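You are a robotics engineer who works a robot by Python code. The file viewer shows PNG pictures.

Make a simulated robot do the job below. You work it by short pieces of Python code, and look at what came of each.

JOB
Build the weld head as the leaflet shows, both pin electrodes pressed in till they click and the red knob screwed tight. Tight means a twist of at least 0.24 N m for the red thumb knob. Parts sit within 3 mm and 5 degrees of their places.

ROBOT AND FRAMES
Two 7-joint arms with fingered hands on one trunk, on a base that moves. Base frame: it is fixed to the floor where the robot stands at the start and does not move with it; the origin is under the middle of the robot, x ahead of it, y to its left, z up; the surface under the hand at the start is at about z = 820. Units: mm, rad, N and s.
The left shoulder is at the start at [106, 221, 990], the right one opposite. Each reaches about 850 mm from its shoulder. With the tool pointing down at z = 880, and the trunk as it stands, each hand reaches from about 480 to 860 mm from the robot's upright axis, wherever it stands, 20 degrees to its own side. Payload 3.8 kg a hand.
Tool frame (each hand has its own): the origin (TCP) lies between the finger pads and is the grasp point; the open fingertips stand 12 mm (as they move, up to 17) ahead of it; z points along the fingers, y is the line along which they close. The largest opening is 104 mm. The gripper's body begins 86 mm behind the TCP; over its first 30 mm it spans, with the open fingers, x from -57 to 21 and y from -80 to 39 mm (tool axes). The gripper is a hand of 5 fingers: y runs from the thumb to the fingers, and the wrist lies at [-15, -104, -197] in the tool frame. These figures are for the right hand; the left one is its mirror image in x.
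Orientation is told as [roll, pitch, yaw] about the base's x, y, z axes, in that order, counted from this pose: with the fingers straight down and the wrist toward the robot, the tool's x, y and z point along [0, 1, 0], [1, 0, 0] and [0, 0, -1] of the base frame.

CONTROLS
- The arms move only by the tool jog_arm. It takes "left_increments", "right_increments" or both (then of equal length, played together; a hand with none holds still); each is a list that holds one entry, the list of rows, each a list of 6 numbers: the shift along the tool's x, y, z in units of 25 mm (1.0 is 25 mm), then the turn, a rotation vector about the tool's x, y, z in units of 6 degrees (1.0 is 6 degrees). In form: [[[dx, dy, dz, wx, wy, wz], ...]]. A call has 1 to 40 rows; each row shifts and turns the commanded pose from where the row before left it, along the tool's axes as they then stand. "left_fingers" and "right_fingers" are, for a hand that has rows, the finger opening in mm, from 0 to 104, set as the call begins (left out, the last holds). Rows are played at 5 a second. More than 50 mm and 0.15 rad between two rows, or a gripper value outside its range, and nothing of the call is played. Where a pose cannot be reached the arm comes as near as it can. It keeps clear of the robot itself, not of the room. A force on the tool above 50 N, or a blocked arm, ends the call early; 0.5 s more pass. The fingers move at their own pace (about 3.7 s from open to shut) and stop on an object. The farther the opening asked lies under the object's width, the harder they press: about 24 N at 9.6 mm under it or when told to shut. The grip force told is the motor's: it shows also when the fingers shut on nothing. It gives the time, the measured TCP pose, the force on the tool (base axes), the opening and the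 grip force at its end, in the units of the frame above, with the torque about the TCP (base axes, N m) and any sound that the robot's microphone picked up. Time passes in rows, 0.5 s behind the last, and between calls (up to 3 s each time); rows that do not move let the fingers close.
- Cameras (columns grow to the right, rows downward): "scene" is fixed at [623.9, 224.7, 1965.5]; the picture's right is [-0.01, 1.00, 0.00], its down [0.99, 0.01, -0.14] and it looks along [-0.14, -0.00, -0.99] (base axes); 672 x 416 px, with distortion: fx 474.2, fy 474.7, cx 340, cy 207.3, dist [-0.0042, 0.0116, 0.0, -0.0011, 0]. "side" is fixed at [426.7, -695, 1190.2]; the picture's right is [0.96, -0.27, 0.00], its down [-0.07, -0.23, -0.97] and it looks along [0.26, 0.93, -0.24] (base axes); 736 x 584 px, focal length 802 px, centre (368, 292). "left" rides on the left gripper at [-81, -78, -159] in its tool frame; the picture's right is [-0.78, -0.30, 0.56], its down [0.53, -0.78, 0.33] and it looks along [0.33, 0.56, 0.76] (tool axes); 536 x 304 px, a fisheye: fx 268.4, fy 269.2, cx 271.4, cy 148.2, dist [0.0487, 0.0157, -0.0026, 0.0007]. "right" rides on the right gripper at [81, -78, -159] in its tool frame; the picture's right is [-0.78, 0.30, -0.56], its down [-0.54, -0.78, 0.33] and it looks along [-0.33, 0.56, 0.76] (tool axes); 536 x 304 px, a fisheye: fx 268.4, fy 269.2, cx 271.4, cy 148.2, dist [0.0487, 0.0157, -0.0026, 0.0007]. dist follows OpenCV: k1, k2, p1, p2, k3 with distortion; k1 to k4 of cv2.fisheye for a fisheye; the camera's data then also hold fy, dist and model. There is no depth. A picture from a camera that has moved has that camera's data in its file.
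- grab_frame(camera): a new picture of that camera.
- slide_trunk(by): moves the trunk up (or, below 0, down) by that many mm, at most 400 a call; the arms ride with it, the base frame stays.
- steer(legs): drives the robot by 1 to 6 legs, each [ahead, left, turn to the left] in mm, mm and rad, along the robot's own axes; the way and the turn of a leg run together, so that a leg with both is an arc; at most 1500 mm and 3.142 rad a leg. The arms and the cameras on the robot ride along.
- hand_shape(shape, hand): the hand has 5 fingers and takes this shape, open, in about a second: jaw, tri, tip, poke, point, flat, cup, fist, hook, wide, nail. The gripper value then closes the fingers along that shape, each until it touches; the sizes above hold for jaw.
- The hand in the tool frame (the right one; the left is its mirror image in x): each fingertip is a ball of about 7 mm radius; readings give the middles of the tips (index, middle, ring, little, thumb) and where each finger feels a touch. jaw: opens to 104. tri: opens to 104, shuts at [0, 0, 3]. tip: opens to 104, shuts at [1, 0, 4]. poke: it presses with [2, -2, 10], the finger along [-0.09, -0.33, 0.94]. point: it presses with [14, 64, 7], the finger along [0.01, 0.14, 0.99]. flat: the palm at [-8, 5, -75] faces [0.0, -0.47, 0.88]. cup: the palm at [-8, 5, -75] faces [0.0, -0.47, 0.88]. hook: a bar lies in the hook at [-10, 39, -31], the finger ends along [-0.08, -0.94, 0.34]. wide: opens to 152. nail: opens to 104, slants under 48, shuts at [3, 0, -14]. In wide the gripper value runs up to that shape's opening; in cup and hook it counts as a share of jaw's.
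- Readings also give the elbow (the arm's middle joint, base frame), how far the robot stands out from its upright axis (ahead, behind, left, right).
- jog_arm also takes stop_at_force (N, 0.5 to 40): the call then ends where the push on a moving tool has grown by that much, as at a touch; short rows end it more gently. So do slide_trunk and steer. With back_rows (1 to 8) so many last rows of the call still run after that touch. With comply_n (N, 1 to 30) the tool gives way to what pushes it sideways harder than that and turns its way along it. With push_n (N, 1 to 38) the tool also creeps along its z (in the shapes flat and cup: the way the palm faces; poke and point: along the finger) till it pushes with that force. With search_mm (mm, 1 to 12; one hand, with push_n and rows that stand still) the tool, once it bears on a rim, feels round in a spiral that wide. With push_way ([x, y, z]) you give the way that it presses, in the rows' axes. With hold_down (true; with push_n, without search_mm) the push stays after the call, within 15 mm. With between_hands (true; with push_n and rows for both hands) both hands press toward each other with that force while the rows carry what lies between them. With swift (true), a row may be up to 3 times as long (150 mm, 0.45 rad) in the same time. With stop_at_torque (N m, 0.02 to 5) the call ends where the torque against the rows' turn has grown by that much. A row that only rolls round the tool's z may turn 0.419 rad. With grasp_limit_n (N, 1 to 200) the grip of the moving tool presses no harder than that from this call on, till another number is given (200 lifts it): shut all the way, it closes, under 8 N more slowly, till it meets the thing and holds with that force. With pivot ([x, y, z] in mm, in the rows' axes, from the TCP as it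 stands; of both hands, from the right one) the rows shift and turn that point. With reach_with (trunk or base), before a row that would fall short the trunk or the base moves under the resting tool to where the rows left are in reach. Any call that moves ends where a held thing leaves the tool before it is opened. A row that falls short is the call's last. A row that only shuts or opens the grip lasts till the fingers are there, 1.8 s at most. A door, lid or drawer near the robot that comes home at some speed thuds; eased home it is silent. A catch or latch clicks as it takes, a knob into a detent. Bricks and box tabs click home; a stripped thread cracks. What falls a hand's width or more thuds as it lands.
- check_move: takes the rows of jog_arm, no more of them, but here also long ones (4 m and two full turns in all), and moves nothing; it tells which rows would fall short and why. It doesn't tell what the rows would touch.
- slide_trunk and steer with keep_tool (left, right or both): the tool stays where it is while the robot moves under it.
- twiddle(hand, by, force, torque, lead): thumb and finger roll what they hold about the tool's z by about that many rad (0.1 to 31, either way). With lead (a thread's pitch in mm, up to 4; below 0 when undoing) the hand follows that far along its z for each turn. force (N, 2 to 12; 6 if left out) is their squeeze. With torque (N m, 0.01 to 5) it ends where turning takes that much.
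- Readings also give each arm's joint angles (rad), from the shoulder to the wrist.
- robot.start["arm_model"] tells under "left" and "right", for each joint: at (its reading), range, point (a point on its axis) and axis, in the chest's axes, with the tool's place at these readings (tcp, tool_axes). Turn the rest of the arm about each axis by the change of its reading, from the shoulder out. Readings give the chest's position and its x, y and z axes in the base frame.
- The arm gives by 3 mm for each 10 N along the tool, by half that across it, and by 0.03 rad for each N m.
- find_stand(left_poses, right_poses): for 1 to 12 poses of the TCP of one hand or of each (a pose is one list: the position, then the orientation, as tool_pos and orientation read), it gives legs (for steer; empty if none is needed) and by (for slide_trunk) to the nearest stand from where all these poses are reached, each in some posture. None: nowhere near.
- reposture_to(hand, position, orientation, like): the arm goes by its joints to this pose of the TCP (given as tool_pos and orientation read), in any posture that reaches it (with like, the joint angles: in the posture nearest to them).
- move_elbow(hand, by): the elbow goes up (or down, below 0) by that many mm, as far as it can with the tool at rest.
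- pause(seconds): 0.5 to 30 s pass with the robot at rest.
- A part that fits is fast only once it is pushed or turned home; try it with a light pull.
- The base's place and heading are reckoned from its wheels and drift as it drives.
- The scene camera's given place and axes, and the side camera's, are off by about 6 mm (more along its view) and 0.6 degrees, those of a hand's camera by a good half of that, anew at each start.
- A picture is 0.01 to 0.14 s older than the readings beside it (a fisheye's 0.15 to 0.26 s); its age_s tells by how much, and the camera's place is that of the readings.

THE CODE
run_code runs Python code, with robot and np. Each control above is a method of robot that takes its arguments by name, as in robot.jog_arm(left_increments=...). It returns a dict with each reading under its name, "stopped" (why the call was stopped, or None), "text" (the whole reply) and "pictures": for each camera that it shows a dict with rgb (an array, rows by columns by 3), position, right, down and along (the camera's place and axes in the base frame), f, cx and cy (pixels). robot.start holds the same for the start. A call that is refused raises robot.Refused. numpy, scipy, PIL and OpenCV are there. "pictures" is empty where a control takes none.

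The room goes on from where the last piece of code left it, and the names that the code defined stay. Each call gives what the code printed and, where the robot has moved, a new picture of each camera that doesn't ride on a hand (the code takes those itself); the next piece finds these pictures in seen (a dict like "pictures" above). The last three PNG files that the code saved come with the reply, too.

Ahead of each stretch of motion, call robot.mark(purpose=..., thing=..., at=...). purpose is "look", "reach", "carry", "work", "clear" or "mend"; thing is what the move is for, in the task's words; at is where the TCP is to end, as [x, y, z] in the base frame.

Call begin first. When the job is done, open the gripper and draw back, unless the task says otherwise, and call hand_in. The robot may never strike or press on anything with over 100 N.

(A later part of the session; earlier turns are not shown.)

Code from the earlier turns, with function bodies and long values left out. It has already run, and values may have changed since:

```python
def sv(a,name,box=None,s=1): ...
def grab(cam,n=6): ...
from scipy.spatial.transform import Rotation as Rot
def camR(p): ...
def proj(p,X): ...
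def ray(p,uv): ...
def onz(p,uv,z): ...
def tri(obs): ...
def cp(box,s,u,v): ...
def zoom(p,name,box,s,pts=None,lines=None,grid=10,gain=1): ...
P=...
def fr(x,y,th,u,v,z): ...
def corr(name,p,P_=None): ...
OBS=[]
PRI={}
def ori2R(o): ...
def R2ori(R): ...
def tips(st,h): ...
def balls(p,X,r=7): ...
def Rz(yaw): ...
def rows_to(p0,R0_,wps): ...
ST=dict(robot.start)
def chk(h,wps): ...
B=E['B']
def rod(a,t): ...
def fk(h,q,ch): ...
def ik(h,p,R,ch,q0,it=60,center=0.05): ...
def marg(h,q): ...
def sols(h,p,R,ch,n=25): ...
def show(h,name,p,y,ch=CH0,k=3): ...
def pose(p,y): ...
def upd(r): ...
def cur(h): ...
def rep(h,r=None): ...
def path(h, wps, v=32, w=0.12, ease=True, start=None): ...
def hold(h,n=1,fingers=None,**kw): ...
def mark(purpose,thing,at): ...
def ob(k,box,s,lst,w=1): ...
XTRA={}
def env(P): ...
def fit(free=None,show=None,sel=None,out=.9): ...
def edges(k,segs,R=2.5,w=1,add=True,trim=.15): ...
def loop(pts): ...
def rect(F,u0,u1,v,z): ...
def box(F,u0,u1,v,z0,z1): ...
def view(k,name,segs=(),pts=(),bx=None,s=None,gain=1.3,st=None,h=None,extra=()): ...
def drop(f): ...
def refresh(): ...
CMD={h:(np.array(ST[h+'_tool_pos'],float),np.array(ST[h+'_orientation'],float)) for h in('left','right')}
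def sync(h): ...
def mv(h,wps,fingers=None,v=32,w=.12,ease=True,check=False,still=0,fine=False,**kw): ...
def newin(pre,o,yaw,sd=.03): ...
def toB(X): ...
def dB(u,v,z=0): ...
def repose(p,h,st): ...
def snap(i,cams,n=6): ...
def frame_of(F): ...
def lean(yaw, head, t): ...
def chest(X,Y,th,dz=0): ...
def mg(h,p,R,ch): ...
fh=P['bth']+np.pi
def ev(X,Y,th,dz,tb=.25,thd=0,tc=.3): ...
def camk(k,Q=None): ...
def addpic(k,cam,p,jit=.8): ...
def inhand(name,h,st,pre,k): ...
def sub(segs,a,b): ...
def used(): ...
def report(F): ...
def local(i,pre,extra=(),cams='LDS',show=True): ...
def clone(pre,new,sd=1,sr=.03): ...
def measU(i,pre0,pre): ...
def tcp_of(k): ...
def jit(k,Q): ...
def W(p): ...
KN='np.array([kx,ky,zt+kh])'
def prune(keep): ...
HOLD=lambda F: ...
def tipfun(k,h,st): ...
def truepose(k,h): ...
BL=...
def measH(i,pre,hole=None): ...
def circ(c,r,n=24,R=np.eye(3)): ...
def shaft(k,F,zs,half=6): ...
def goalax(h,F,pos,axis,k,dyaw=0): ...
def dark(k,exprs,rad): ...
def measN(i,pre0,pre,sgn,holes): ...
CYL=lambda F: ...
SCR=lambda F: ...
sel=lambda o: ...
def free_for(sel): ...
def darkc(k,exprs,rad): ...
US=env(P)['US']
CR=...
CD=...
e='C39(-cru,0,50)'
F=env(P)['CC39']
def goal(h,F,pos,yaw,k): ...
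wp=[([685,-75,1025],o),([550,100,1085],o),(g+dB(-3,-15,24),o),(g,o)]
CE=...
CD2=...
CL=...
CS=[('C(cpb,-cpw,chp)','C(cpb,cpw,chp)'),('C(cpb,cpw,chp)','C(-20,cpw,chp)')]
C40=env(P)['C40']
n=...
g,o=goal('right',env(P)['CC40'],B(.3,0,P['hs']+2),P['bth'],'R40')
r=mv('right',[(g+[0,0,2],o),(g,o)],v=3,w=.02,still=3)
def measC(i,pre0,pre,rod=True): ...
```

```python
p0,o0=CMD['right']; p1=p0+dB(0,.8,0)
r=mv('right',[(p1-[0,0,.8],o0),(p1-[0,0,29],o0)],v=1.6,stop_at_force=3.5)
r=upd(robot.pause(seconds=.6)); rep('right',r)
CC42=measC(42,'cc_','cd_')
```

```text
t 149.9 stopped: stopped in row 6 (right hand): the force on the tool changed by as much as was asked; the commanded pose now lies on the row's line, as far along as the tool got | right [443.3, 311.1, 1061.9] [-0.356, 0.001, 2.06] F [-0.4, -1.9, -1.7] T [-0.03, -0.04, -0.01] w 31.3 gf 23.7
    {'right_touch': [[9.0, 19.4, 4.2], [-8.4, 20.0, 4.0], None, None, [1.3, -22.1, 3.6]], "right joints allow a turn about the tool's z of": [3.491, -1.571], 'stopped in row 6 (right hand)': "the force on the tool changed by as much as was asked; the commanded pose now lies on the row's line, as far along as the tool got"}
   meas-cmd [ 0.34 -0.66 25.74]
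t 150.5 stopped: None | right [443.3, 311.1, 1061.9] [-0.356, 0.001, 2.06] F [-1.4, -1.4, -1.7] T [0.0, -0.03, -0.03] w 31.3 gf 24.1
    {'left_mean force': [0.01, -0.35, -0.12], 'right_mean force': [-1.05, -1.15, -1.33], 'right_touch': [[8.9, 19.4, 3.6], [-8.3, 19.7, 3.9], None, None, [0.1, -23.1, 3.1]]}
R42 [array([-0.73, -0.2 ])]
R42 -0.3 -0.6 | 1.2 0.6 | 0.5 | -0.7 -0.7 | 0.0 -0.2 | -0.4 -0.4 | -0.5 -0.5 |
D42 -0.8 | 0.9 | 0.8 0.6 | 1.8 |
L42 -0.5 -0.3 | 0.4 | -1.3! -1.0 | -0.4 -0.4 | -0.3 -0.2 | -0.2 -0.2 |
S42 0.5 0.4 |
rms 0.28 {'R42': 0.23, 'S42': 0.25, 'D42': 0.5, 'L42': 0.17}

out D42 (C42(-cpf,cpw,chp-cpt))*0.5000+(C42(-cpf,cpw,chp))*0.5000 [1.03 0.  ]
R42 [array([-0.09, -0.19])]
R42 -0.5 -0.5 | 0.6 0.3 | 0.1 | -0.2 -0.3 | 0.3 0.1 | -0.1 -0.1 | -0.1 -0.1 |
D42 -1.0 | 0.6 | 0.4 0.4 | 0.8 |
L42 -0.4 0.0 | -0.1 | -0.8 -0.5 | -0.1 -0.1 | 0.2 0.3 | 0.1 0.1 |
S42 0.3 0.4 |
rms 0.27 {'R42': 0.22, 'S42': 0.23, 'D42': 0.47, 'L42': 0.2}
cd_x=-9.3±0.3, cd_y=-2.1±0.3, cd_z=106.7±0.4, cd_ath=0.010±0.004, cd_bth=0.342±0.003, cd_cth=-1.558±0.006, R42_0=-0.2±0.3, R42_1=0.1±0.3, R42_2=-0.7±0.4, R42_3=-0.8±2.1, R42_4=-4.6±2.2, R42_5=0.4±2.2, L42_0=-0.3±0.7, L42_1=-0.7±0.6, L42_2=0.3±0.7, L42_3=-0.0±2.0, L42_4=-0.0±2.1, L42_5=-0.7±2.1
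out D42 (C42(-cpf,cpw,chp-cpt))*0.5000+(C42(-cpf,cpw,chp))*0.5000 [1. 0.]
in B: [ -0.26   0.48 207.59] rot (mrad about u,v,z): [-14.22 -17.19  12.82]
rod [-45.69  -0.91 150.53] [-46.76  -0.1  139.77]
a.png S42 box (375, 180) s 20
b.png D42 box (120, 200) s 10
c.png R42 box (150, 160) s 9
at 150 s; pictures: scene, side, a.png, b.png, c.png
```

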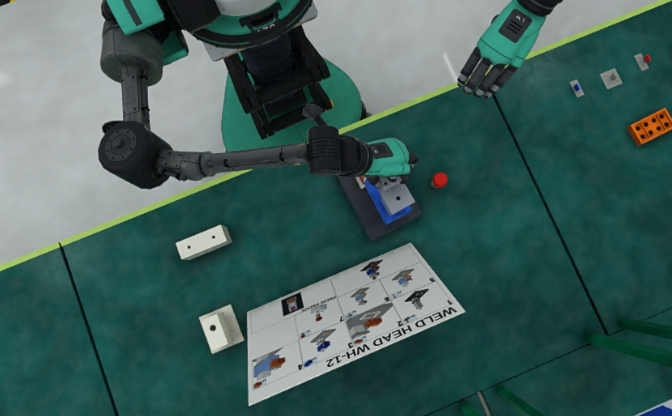

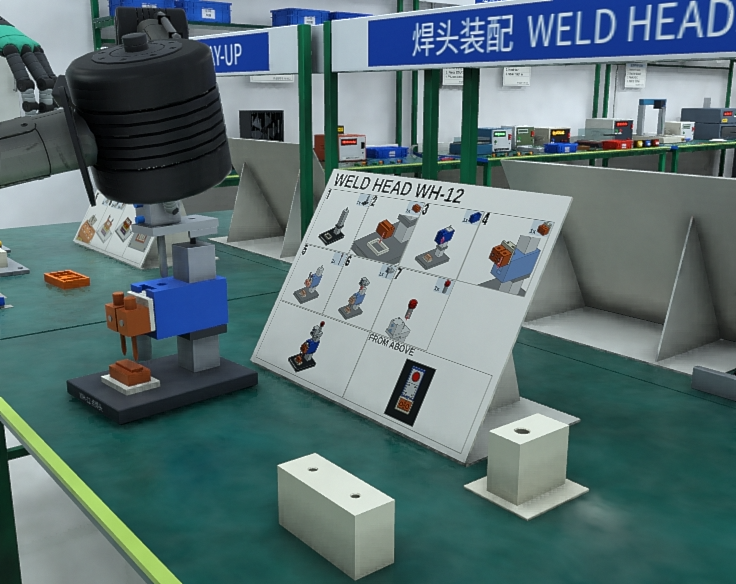

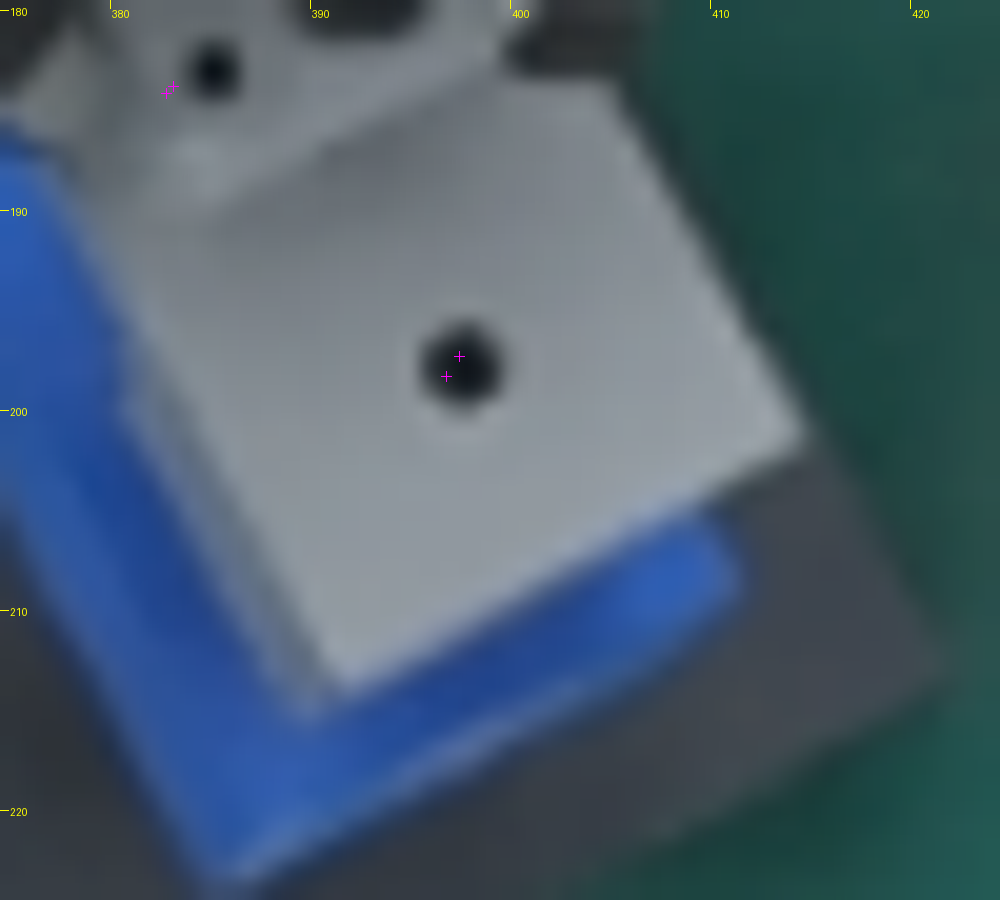

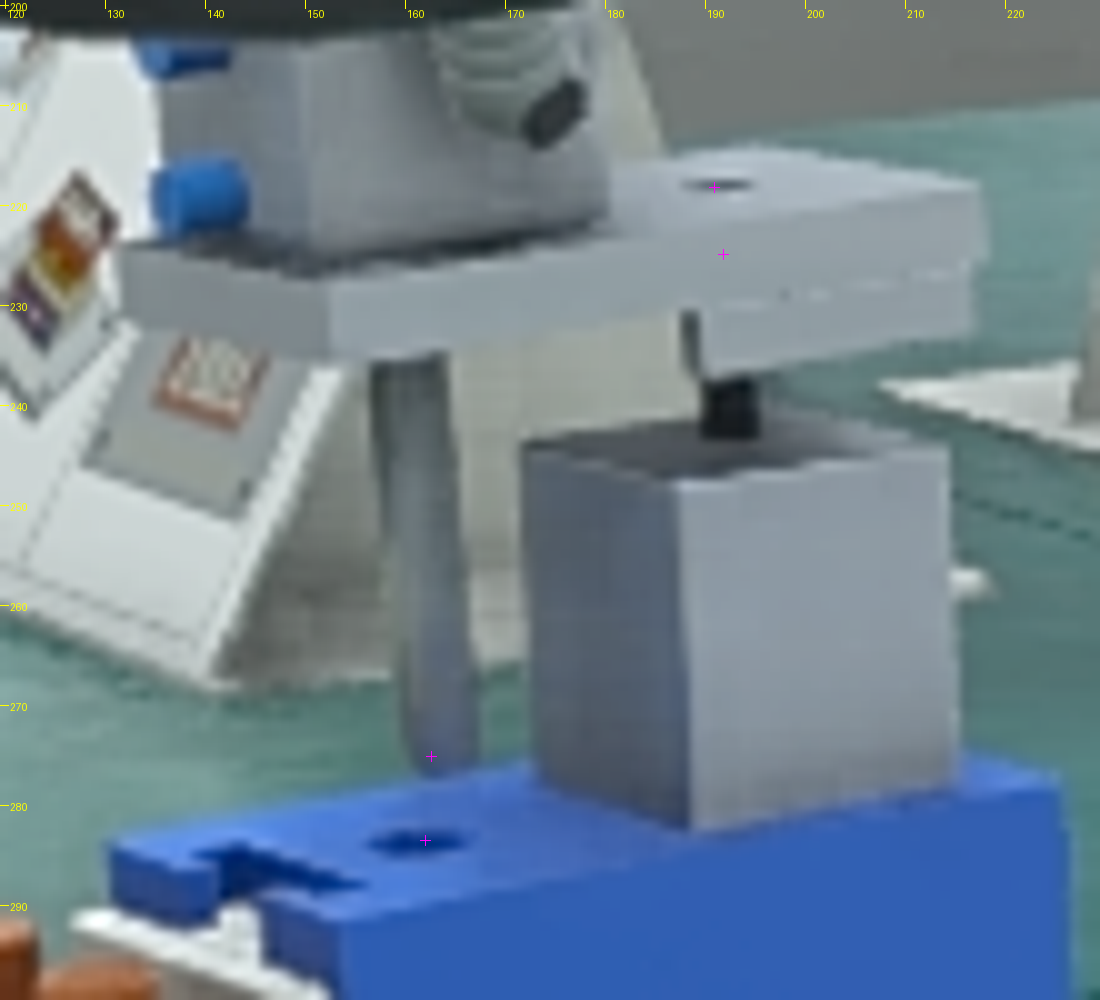

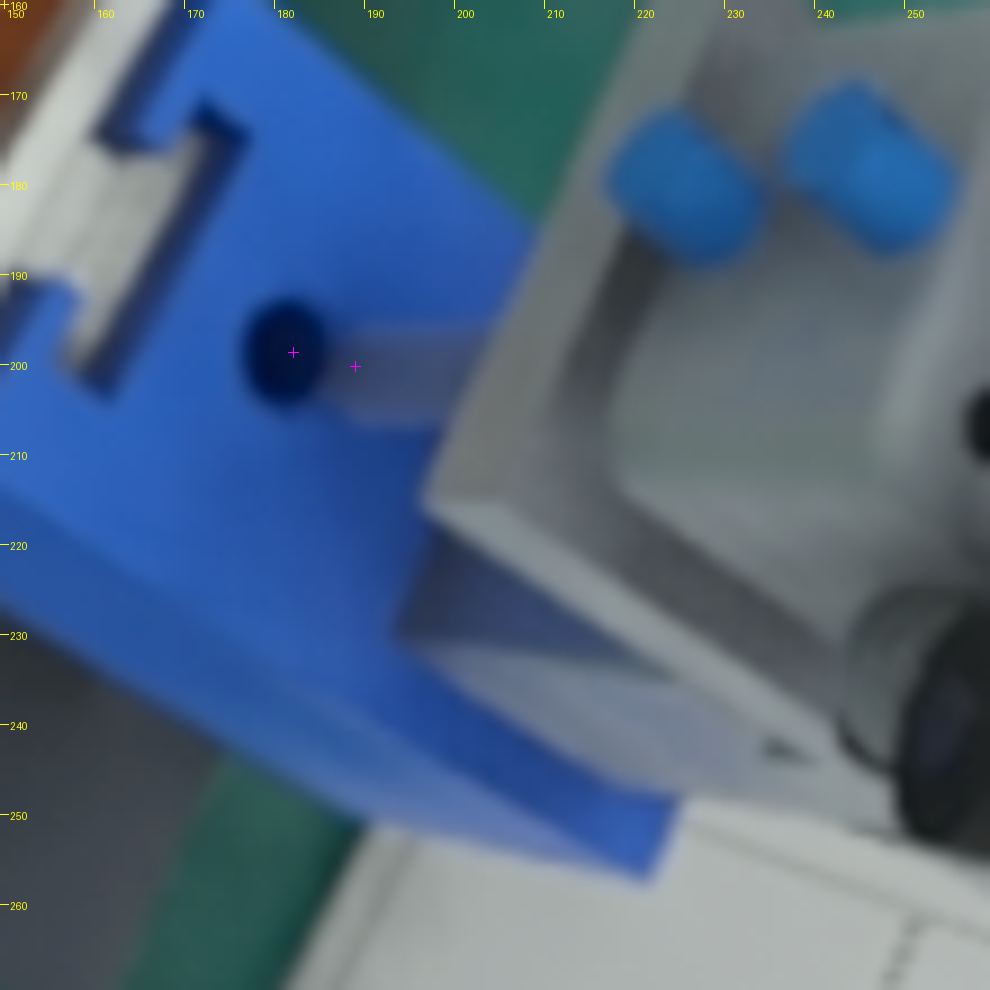

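```python
p0,o0=CMD['right']
r=mv('right',[(p0+dB(-1.,-.7,0),o0)],v=1.5,still=4,ease=False)
CC43=measC(43,'cc_','ce_')
```

```text
t 151.6 stopped: None | right [442.4, 310.4, 1058.9] [-0.355, -0.001, 2.061] F [0.1, -0.3, -3.0] T [-0.01, 0.04, -0.02] w 31.4 gf 24.4
    {'left_mean force': [-0.33, 0.35, 0.12], 'right_mean force': [0.4, 0.28, -3.39], 'right_touch': [[8.8, 20.0, 4.1], [-7.9, 21.0, 3.9], None, None, [0.1, -21.6, 2.8]], "right joints allow a turn about the tool's z of": [3.491, -1.571]}
   meas-cmd [-0.35  0.39 -3.  ]
R43 [array([-0.29,  0.1 ])]
R43 0.4 0.4 | 0.7 0.7 | -0.6 | -0.2 -0.2 | -0.2 -0.4 | -0.9 -1.1 | -0.5 -0.4 |
D43 -0.6 | 0.7 | 0.7 0.7 | -0.7 |
L43 -1.1 -0.8 | -0.2 | -0.2 0.0 | -0.3 -0.4 | -0.3 -0.2 | -0.3 -0.3 |
S43 0.3 0.2 |
rms 0.20 {'L43': 0.16, 'D43': 0.31, 'S43': 0.21, 'R43': 0.19}

R43 [array([ 0.08, -0.01])]
R43 -0.1 0.1 | 0.4 0.5 | -0.4 | -0.1 -0.1 | 0.3 0.1 | -0.3 -0.4 | -0.2 -0.1 |
D43 -0.7 | 0.5 | -0.1 0.0 | -0.1 |
L43 -0.4 -0.1 | -0.1 | -0.4 -0.2 | 0.0 -0.1 | 0.2 0.3 | 0.0 0.1 |
S43 0.3 0.3 |
rms 0.20 {'L43': 0.15, 'D43': 0.29, 'S43': 0.22, 'R43': 0.19}
ce_x=-7.5±0.3, ce_y=-1.8±0.3, ce_z=106.4±0.4, ce_ath=0.004±0.004, ce_bth=0.356±0.003, ce_cth=-1.561±0.006, R43_0=0.7±0.3, R43_1=0.1±0.3, R43_2=0.5±0.4, R43_3=-1.6±2.1, R43_4=-2.1±2.2, R43_5=-1.0±2.2, L43_0=-0.3±0.7, L43_1=-0.6±0.6, L43_2=0.2±0.7, L43_3=-0.1±2.0, L43_4=-0.1±2.1, L43_5=-0.8±2.1
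in B: [ -1.55  -0.1  205.42] rot (mrad about u,v,z): [-5.53  0.34 10.45]
rod [-47.98  -0.9  149.15] [-46.76  -0.1  139.77]
a.png S43 box (375, 180) s 20
b.png D43 box (120, 200) s 10
c.png R43 box (150, 160) s 9
at 152 s; pictures: scene, side, a.png, b.png, c.png
```

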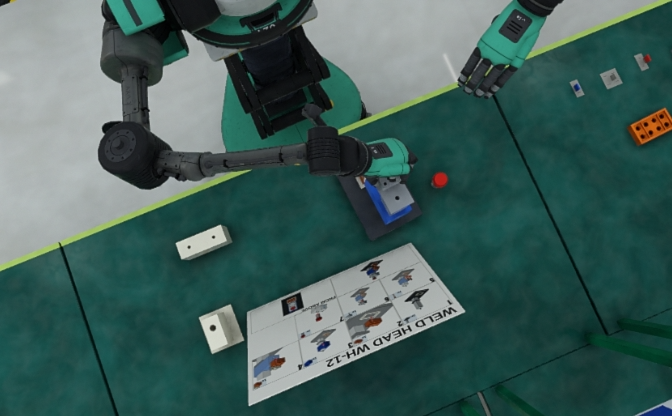

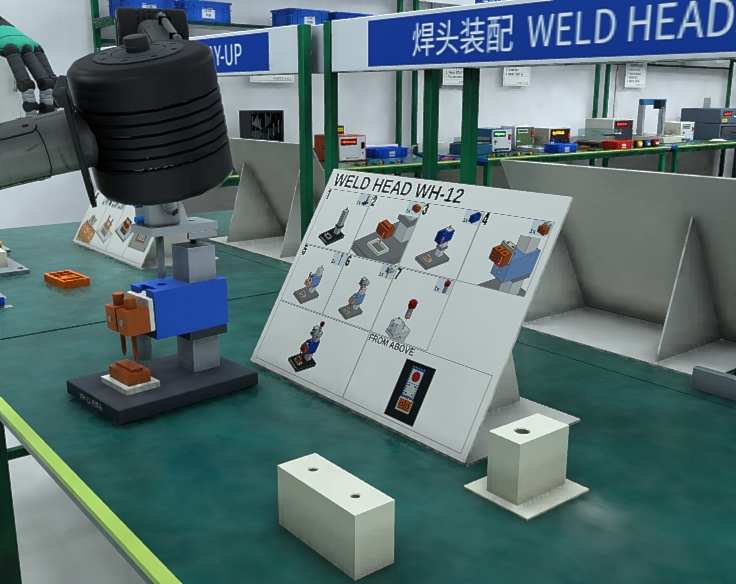

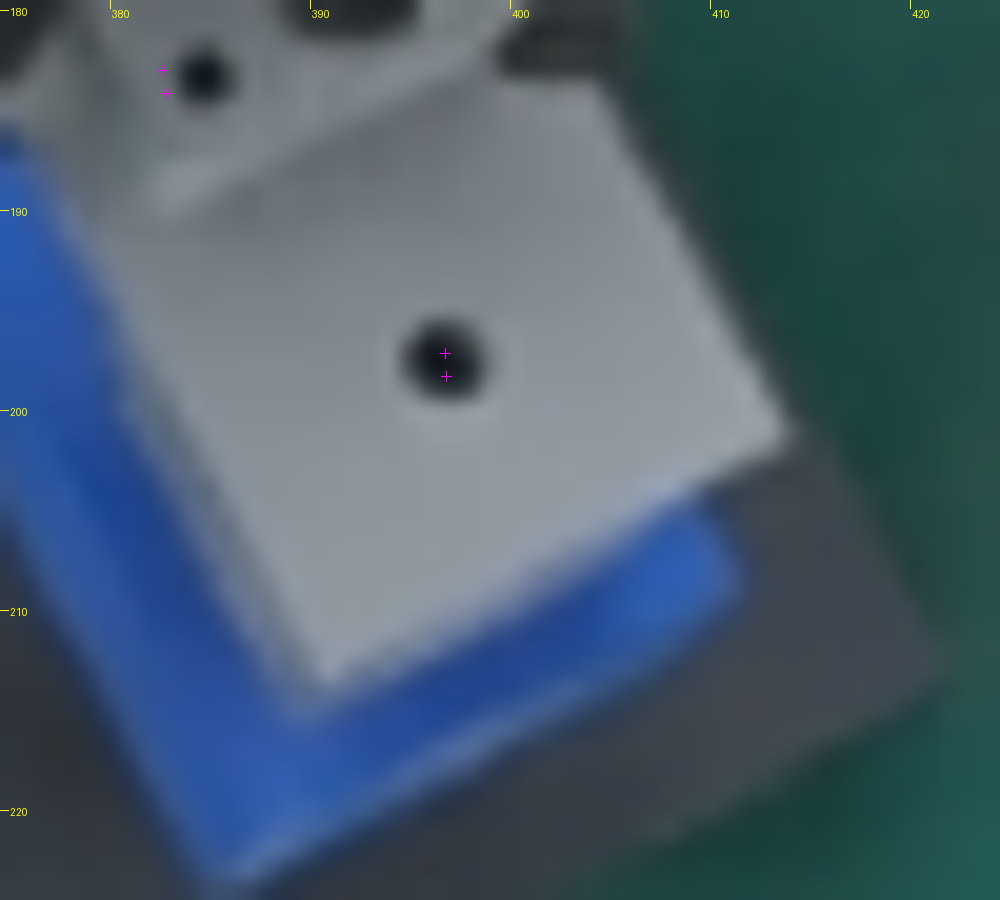

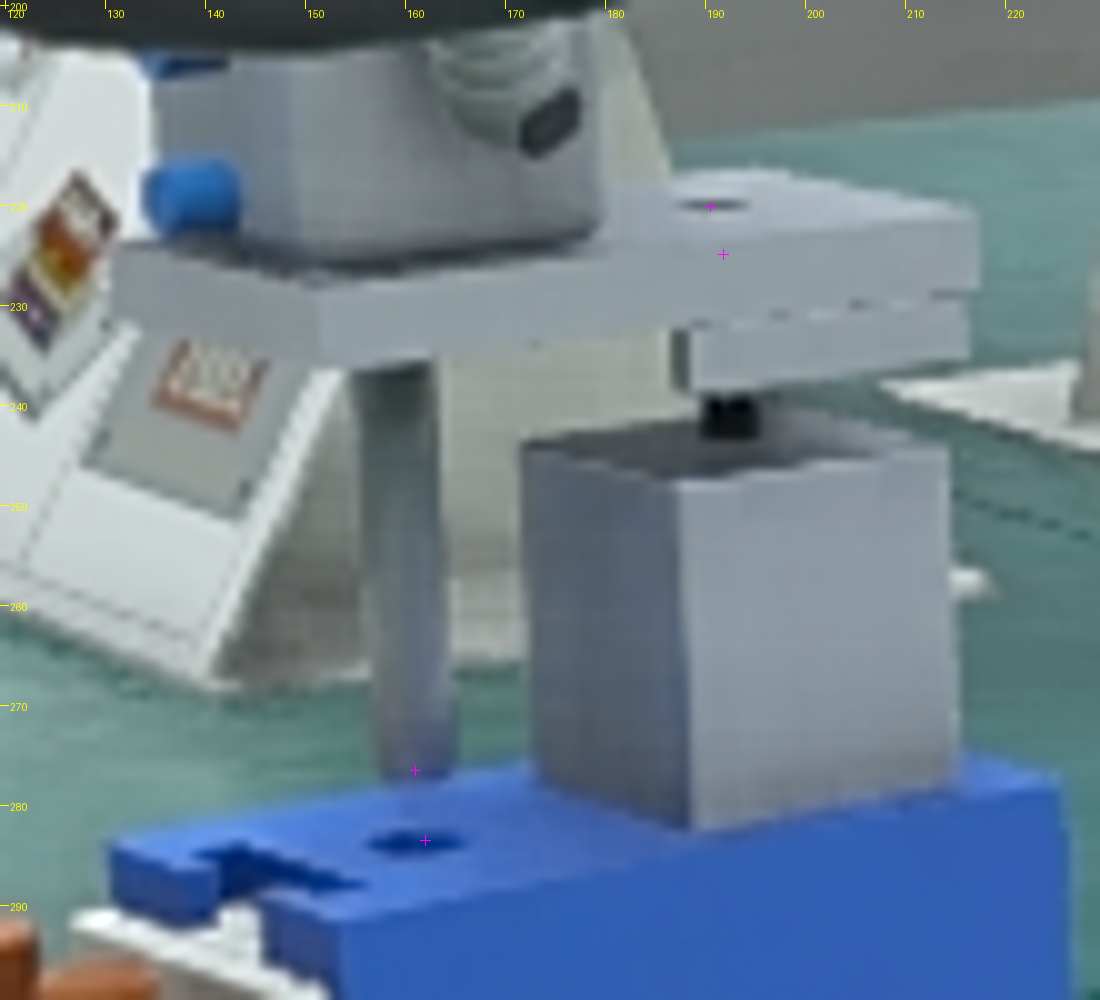

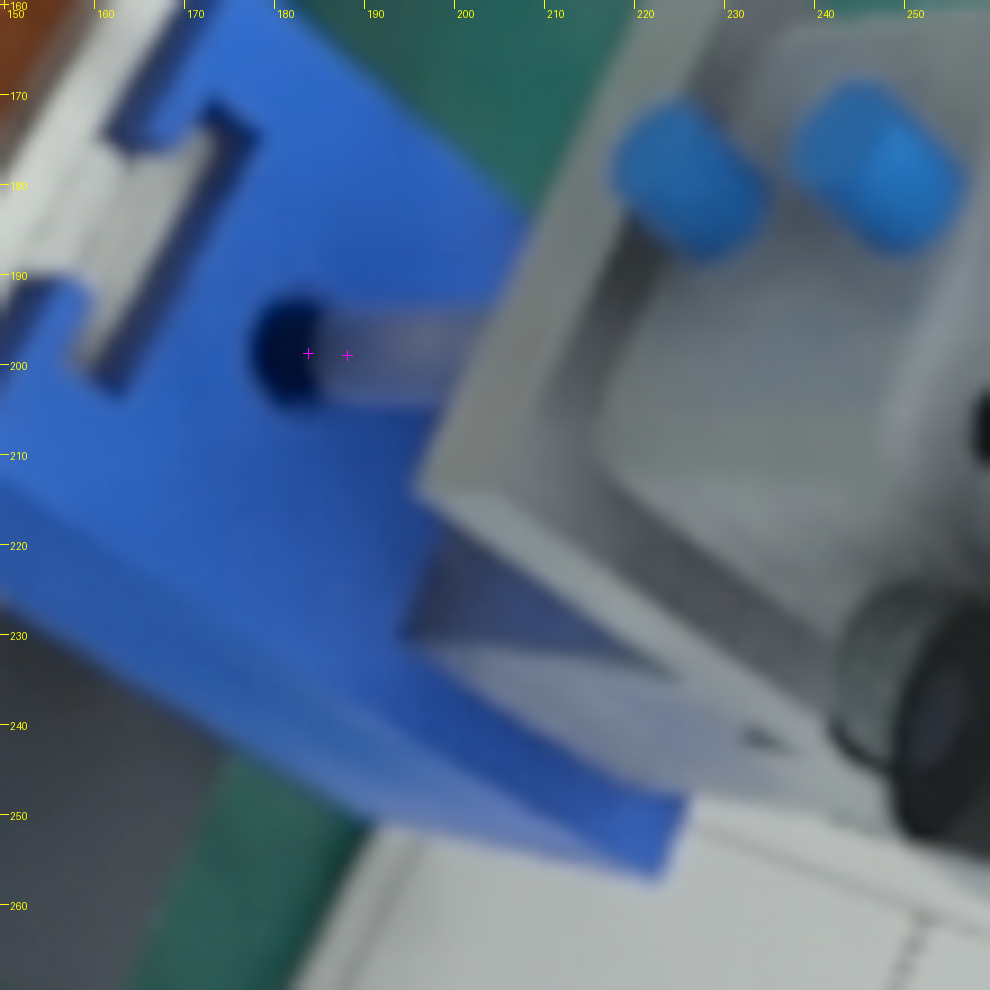

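```python
p0,o0=CMD['right']; p1=p0+dB(.4,.3,0); o1=o0+[0,0,-.005]
r=mv('right',[(p1-[0,0,4],o1),(p1-[0,0,24.5],o1)],v=1.8,stop_at_force=4.5)
r=upd(robot.pause(seconds=.6)); rep('right',r)
CC44=measC(44,'ce_','cf_')
```

```text
t 155.3 stopped: stopped in row 16 (right hand): the force on the tool changed by as much as was asked; the commanded pose now lies on the row's line, as far along as the tool got | right [441.9, 310.6, 1039.3] [-0.356, -0.001, 2.061] F [-0.7, -0.6, -1.2] T [0.02, 0.0, 0.04] w 31.7 gf 23.9
    {'right_touch': [[8.8, 19.6, 4.8], [-8.4, 19.8, 4.4], None, None, [-0.2, -21.7, 2.8]], "right joints allow a turn about the tool's z of": [3.491, -1.745], 'stopped in row 16 (right hand)': "the force on the tool changed by as much as was asked; the commanded pose now lies on the row's line, as far along as the tool got"}
   meas-cmd [-1.06  0.14  1.9 ]
t 155.9 stopped: None | right [441.9, 310.6, 1039.3] [-0.356, -0.001, 2.061] F [0.3, -0.7, -0.9] T [0.03, 0.0, 0.0] w 31.7 gf 23.9
    {'left_mean force': [-0.25, -0.18, 0.28], 'right_mean force': [-0.45, -0.33, -1.14], 'right_touch': [[8.2, 20.8, 4.3], [-8.7, 20.2, 4.2], None, None, [1.3, -21.5, 2.2]]}
R44 [array([-0.79, -0.37])]
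R44 -0.5 0.0 | 0.4 0.4 | 0.0 | -0.5 -0.3 | -0.2 -0.3 | -0.8 -0.8 | -0.5 -0.6 |
D44 -1.8 | 0.9 | 1.0 1.1 | 0.2 |
L44 -1.1 -0.8 | -0.2 | -1.0 -0.7 | -0.4 -0.3 | -0.3 -0.2 | -0.3 1.0 |
S44 0.1 0.2 |
rms 0.37 {'S44': 0.13, 'D44': 0.65, 'R44': 0.22, 'L44': 0.37}

out D44 (C44(-cpf,cpw,chp-cpt))*0.5000+(C44(-cpf,cpw,chp))*0.5000 [1.78 0.  ]
out L44 (US(-60,uw,uh))*0.3250+(US(-20,uw,uh))*0.6750 [-1.2  0. ]
R44 [array([-0.12, -0.04])]
R44 -0.6 -0.2 | 0.4 0.5 | 0.0 | -0.2 -0.1 | 0.2 0.2 | -0.3 -0.4 | -0.2 -0.3 |
D44 -1.3! | 0.9 | 0.3 0.4 | 0.0 |
L44 -0.5 -0.3 | -0.1 | -0.8 -0.5 | -0.2 -0.1 | 0.3 0.4 | -0.1 1.1 |
S44 0.1 0.2 |
rms 0.23 {'S44': 0.16, 'D44': 0.17, 'R44': 0.18, 'L44': 0.3}
cf_x=-8.5±0.3, cf_y=-1.9±0.3, cf_z=106.6±0.4, cf_ath=0.004±0.004, cf_bth=0.347±0.003, cf_cth=-1.563±0.006, R44_0=1.0±0.4, R44_1=0.4±0.3, R44_2=0.0±0.4, R44_3=-0.6±2.2, R44_4=-3.4±2.2, R44_5=-0.4±2.2, L44_0=-0.2±0.7, L44_1=-0.4±0.6, L44_2=0.2±0.7, L44_3=-0.5±2.0, L44_4=0.5±2.1, L44_5=-0.1±2.1
out L44 (US(-60,uw,uh))*0.3250+(US(-20,uw,uh))*0.6750 [-1.09  0.  ]
in B: [ -1.1    0.36 185.55] rot (mrad about u,v,z): [ -4.88 -12.19   8.2 ]
rod [-46.82  -0.29 128.7 ] [-46.76  -0.1  139.77]
a.png S44 box (375, 180) s 20
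b.png D44 box (120, 200) s 10
c.png R44 box (150, 160) s 9
at 156 s; pictures: scene, side, a.png, b.png, c.png
```

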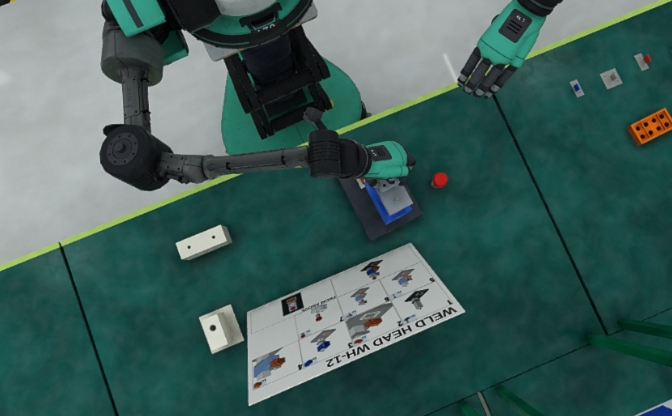

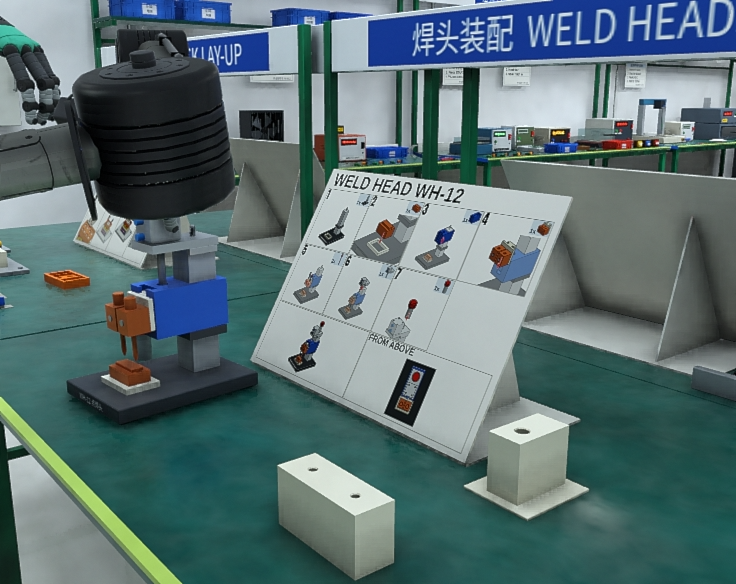

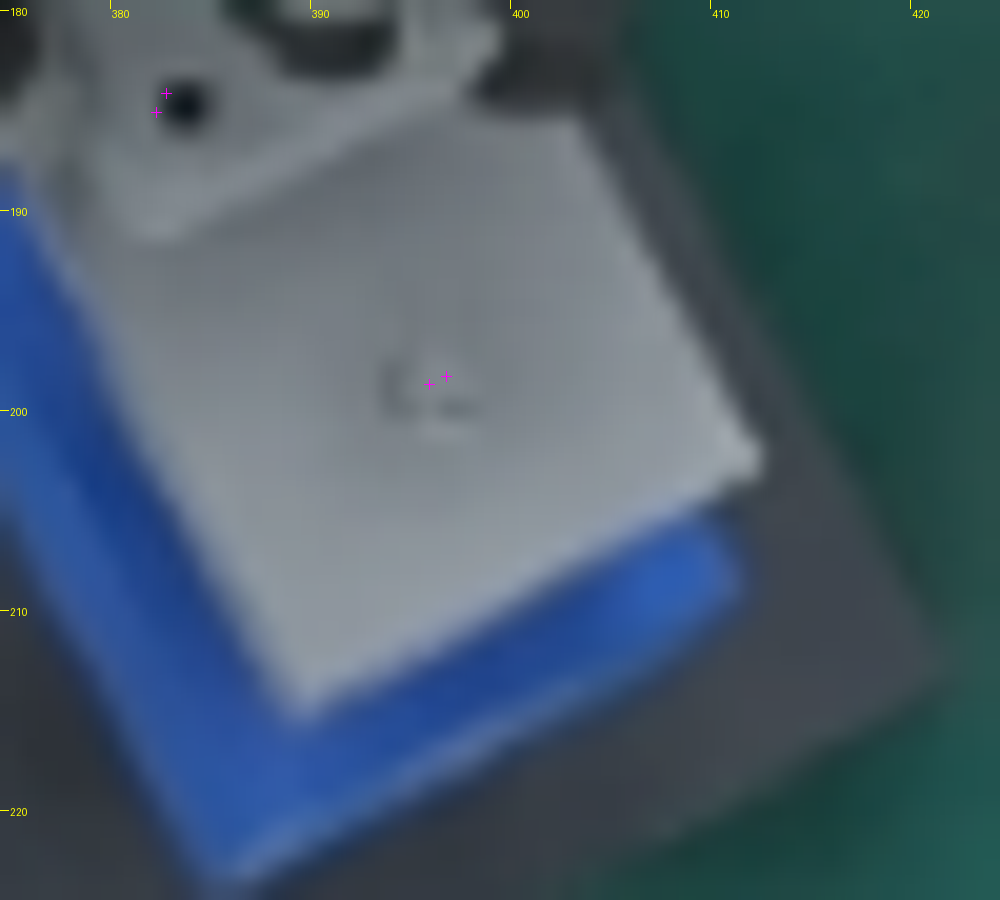

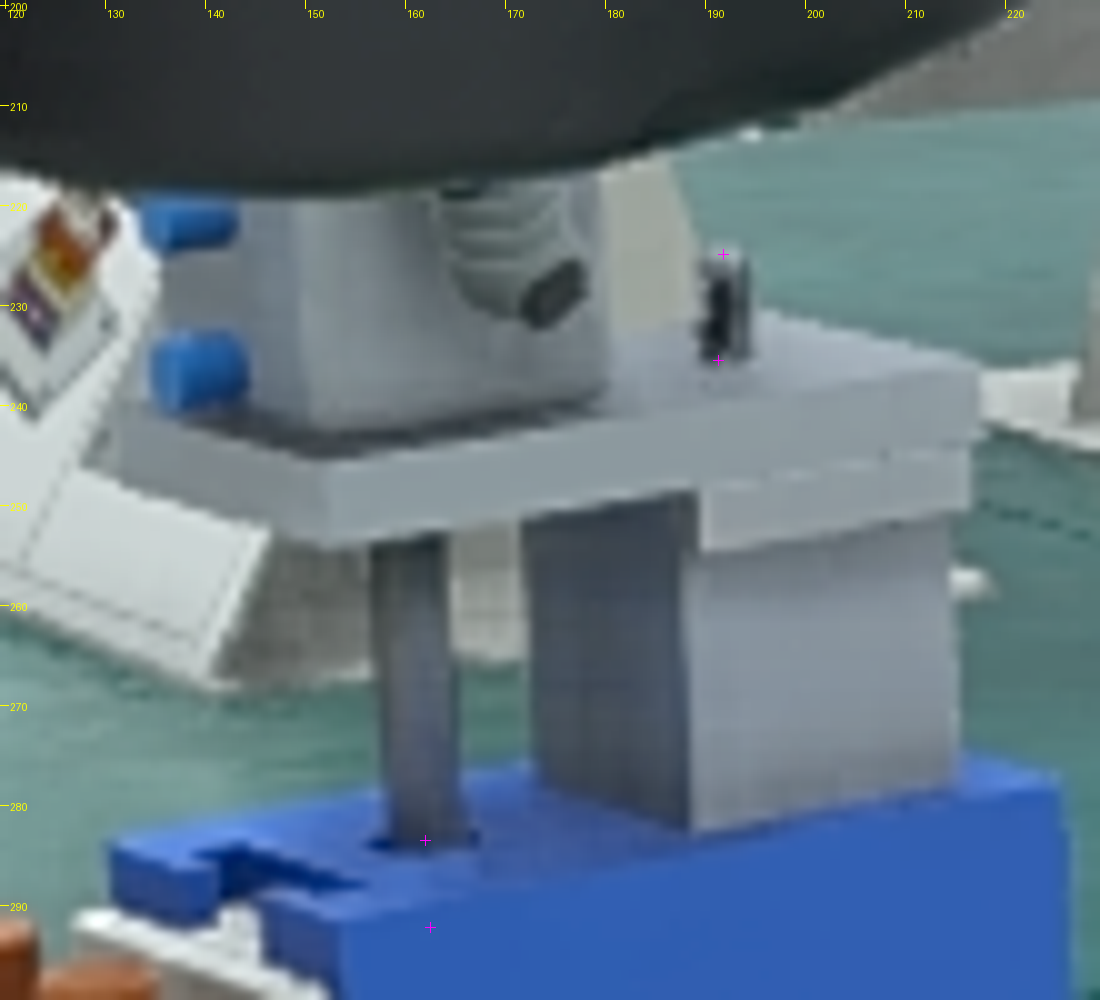

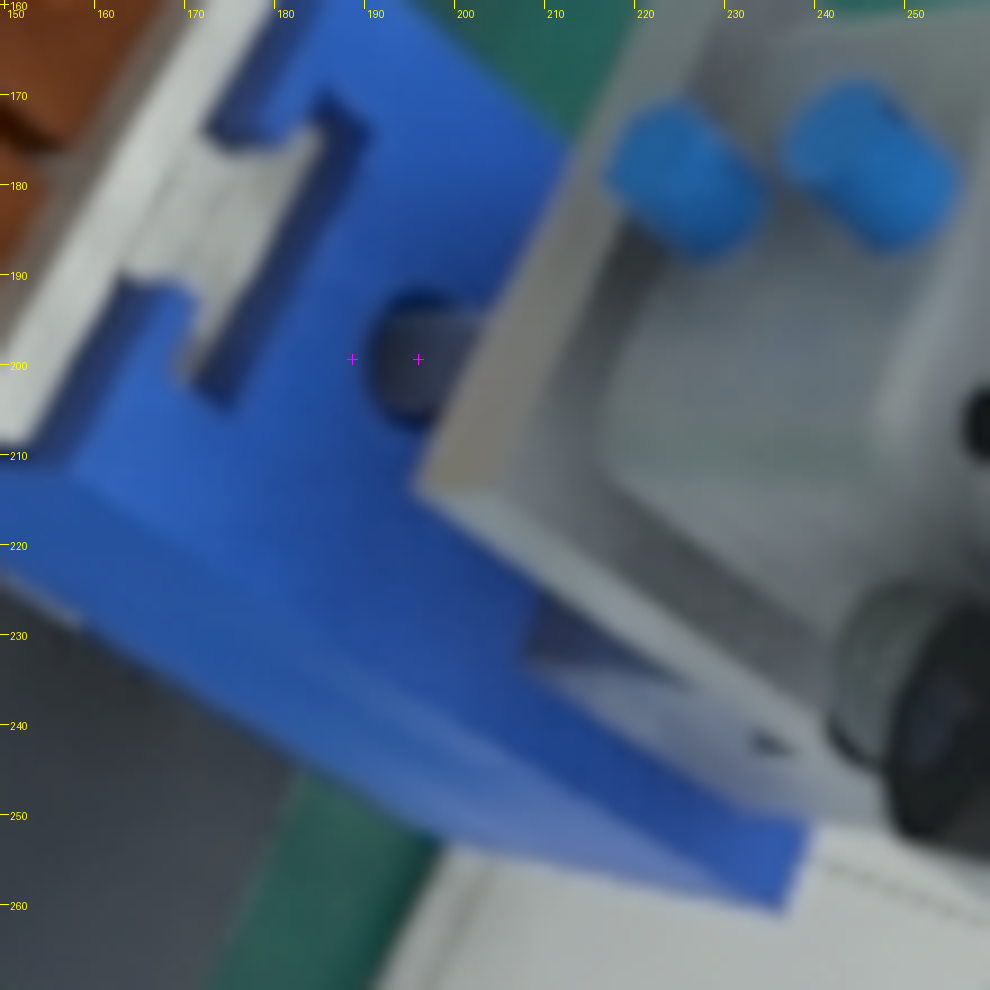

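```python
p0,o0=CMD['right']; park=np.array([480,70,1170.])
wp=[(p0+dB(-8,0,35),o0),([430,230,1135],R2ori(lean(1.8,fh,.2))),(park,1.1)]
r=mv('right',wp,check=True)
mark('clear','cylinder bracket',park)
r=hold('right',1,fingers=58)
r=mv('right',wp,v=34)
yk=-.3
kn=lambda z=0:np.array([P['kx'],P['ky'],P['zt']+P['kh']+z])
wp=[(W(kn(130))+[-25,0,0],yk-.05),(W(kn(28)),yk)]
r=mv('left',wp+[(W(kn(-4)),yk),(W(kn(230)),yk),(W(B(0,0,280)),yk),(W(B(0,0,246)),yk)],check=True,v=45)
CH=(np.array(ST['chest position']),np.array(ST['chest axes']).T)
for y in (.5,-.3,-1.2,-2): print(y,mg('left',B(0,0,260),Rz(y),CH))
if 'every row' in r['text']:
    mark('reach','red thumb knob',W(kn(-4)))
    r=upd(robot.hand_shape(shape='tip',hand='left'))
    r=mv('left',wp,fingers=50,still=3); print(r['left_fingertips'])
    snap(45,['left','right','side','scene'],n=8)
    ex=[circ(kn(0),15),circ(kn(-16),15),circ(kn(-P['kh']),11)]
    view('L45','a.png',[],[KN],extra=ex,st=ST45,h='left'); view('D45','b.png',[],['B(0,0,hs)'],bx=(90,180,260,390)); sv(R45['rgb'],'c.png',s=2)
```

```text
13 every row is in reach
t 157.6 stopped: None | right [442.1, 310.9, 1038.8] [-0.356, -0.001, 2.061] F [0.1, 0.2, -0.2] T [-0.01, 0.0, 0.01] w 58.5 gf 0.0
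    {'left_mean force': [0.18, -0.12, 0.06], 'right_mean force': [-0.08, 0.03, -0.27], "right joints allow a turn about the tool's z of": [3.491, -1.745]}
t 160.5 stopped: None | right [479.8, 69.4, 1170.2] [0.002, 0.001, 1.098] F [-0.2, 0.6, 0.3] T [-0.01, -0.02, -0.06] w 58.5 gf 0.0
    {"right joints allow a turn about the tool's z of": [2.618, -1.745]}
   meas-cmd [-0.2 -0.6  0.2]
19 every row is in reach
0.5 0.5206596810862911
-0.3 0.7113811364802942
-1.2 0.4317021608333975
-2 -0.1965477406010101
t 164.6 stopped: None | left [415.9, 449.4, 906.6] [-0.002, 0.0, -0.298] F [-0.5, 0.2, -0.5] T [-0.01, 0.0, 0.0] w 48.1 gf 0.1
    {'left_mean force': [0.04, 0.28, -0.05], 'right_mean force': [-0.22, 0.02, 0.03], "left joints allow a turn about the tool's z of": [2.443, -3.316]}
   meas-cmd [ 1.88  0.62 -0.01]
[[-0.5, 30.4, 4.1], [9.0, -4.0, -47.3], [25.4, -7.2, -55.1], [36.7, -7.8, -62.2], [-0.4, -32.8, 2.7]]
a.png L45 box (195, 142) s 7
b.png D45 box (90, 180) s 5
at 165 s; pictures: scene, side, a.png, b.png, c.png
```

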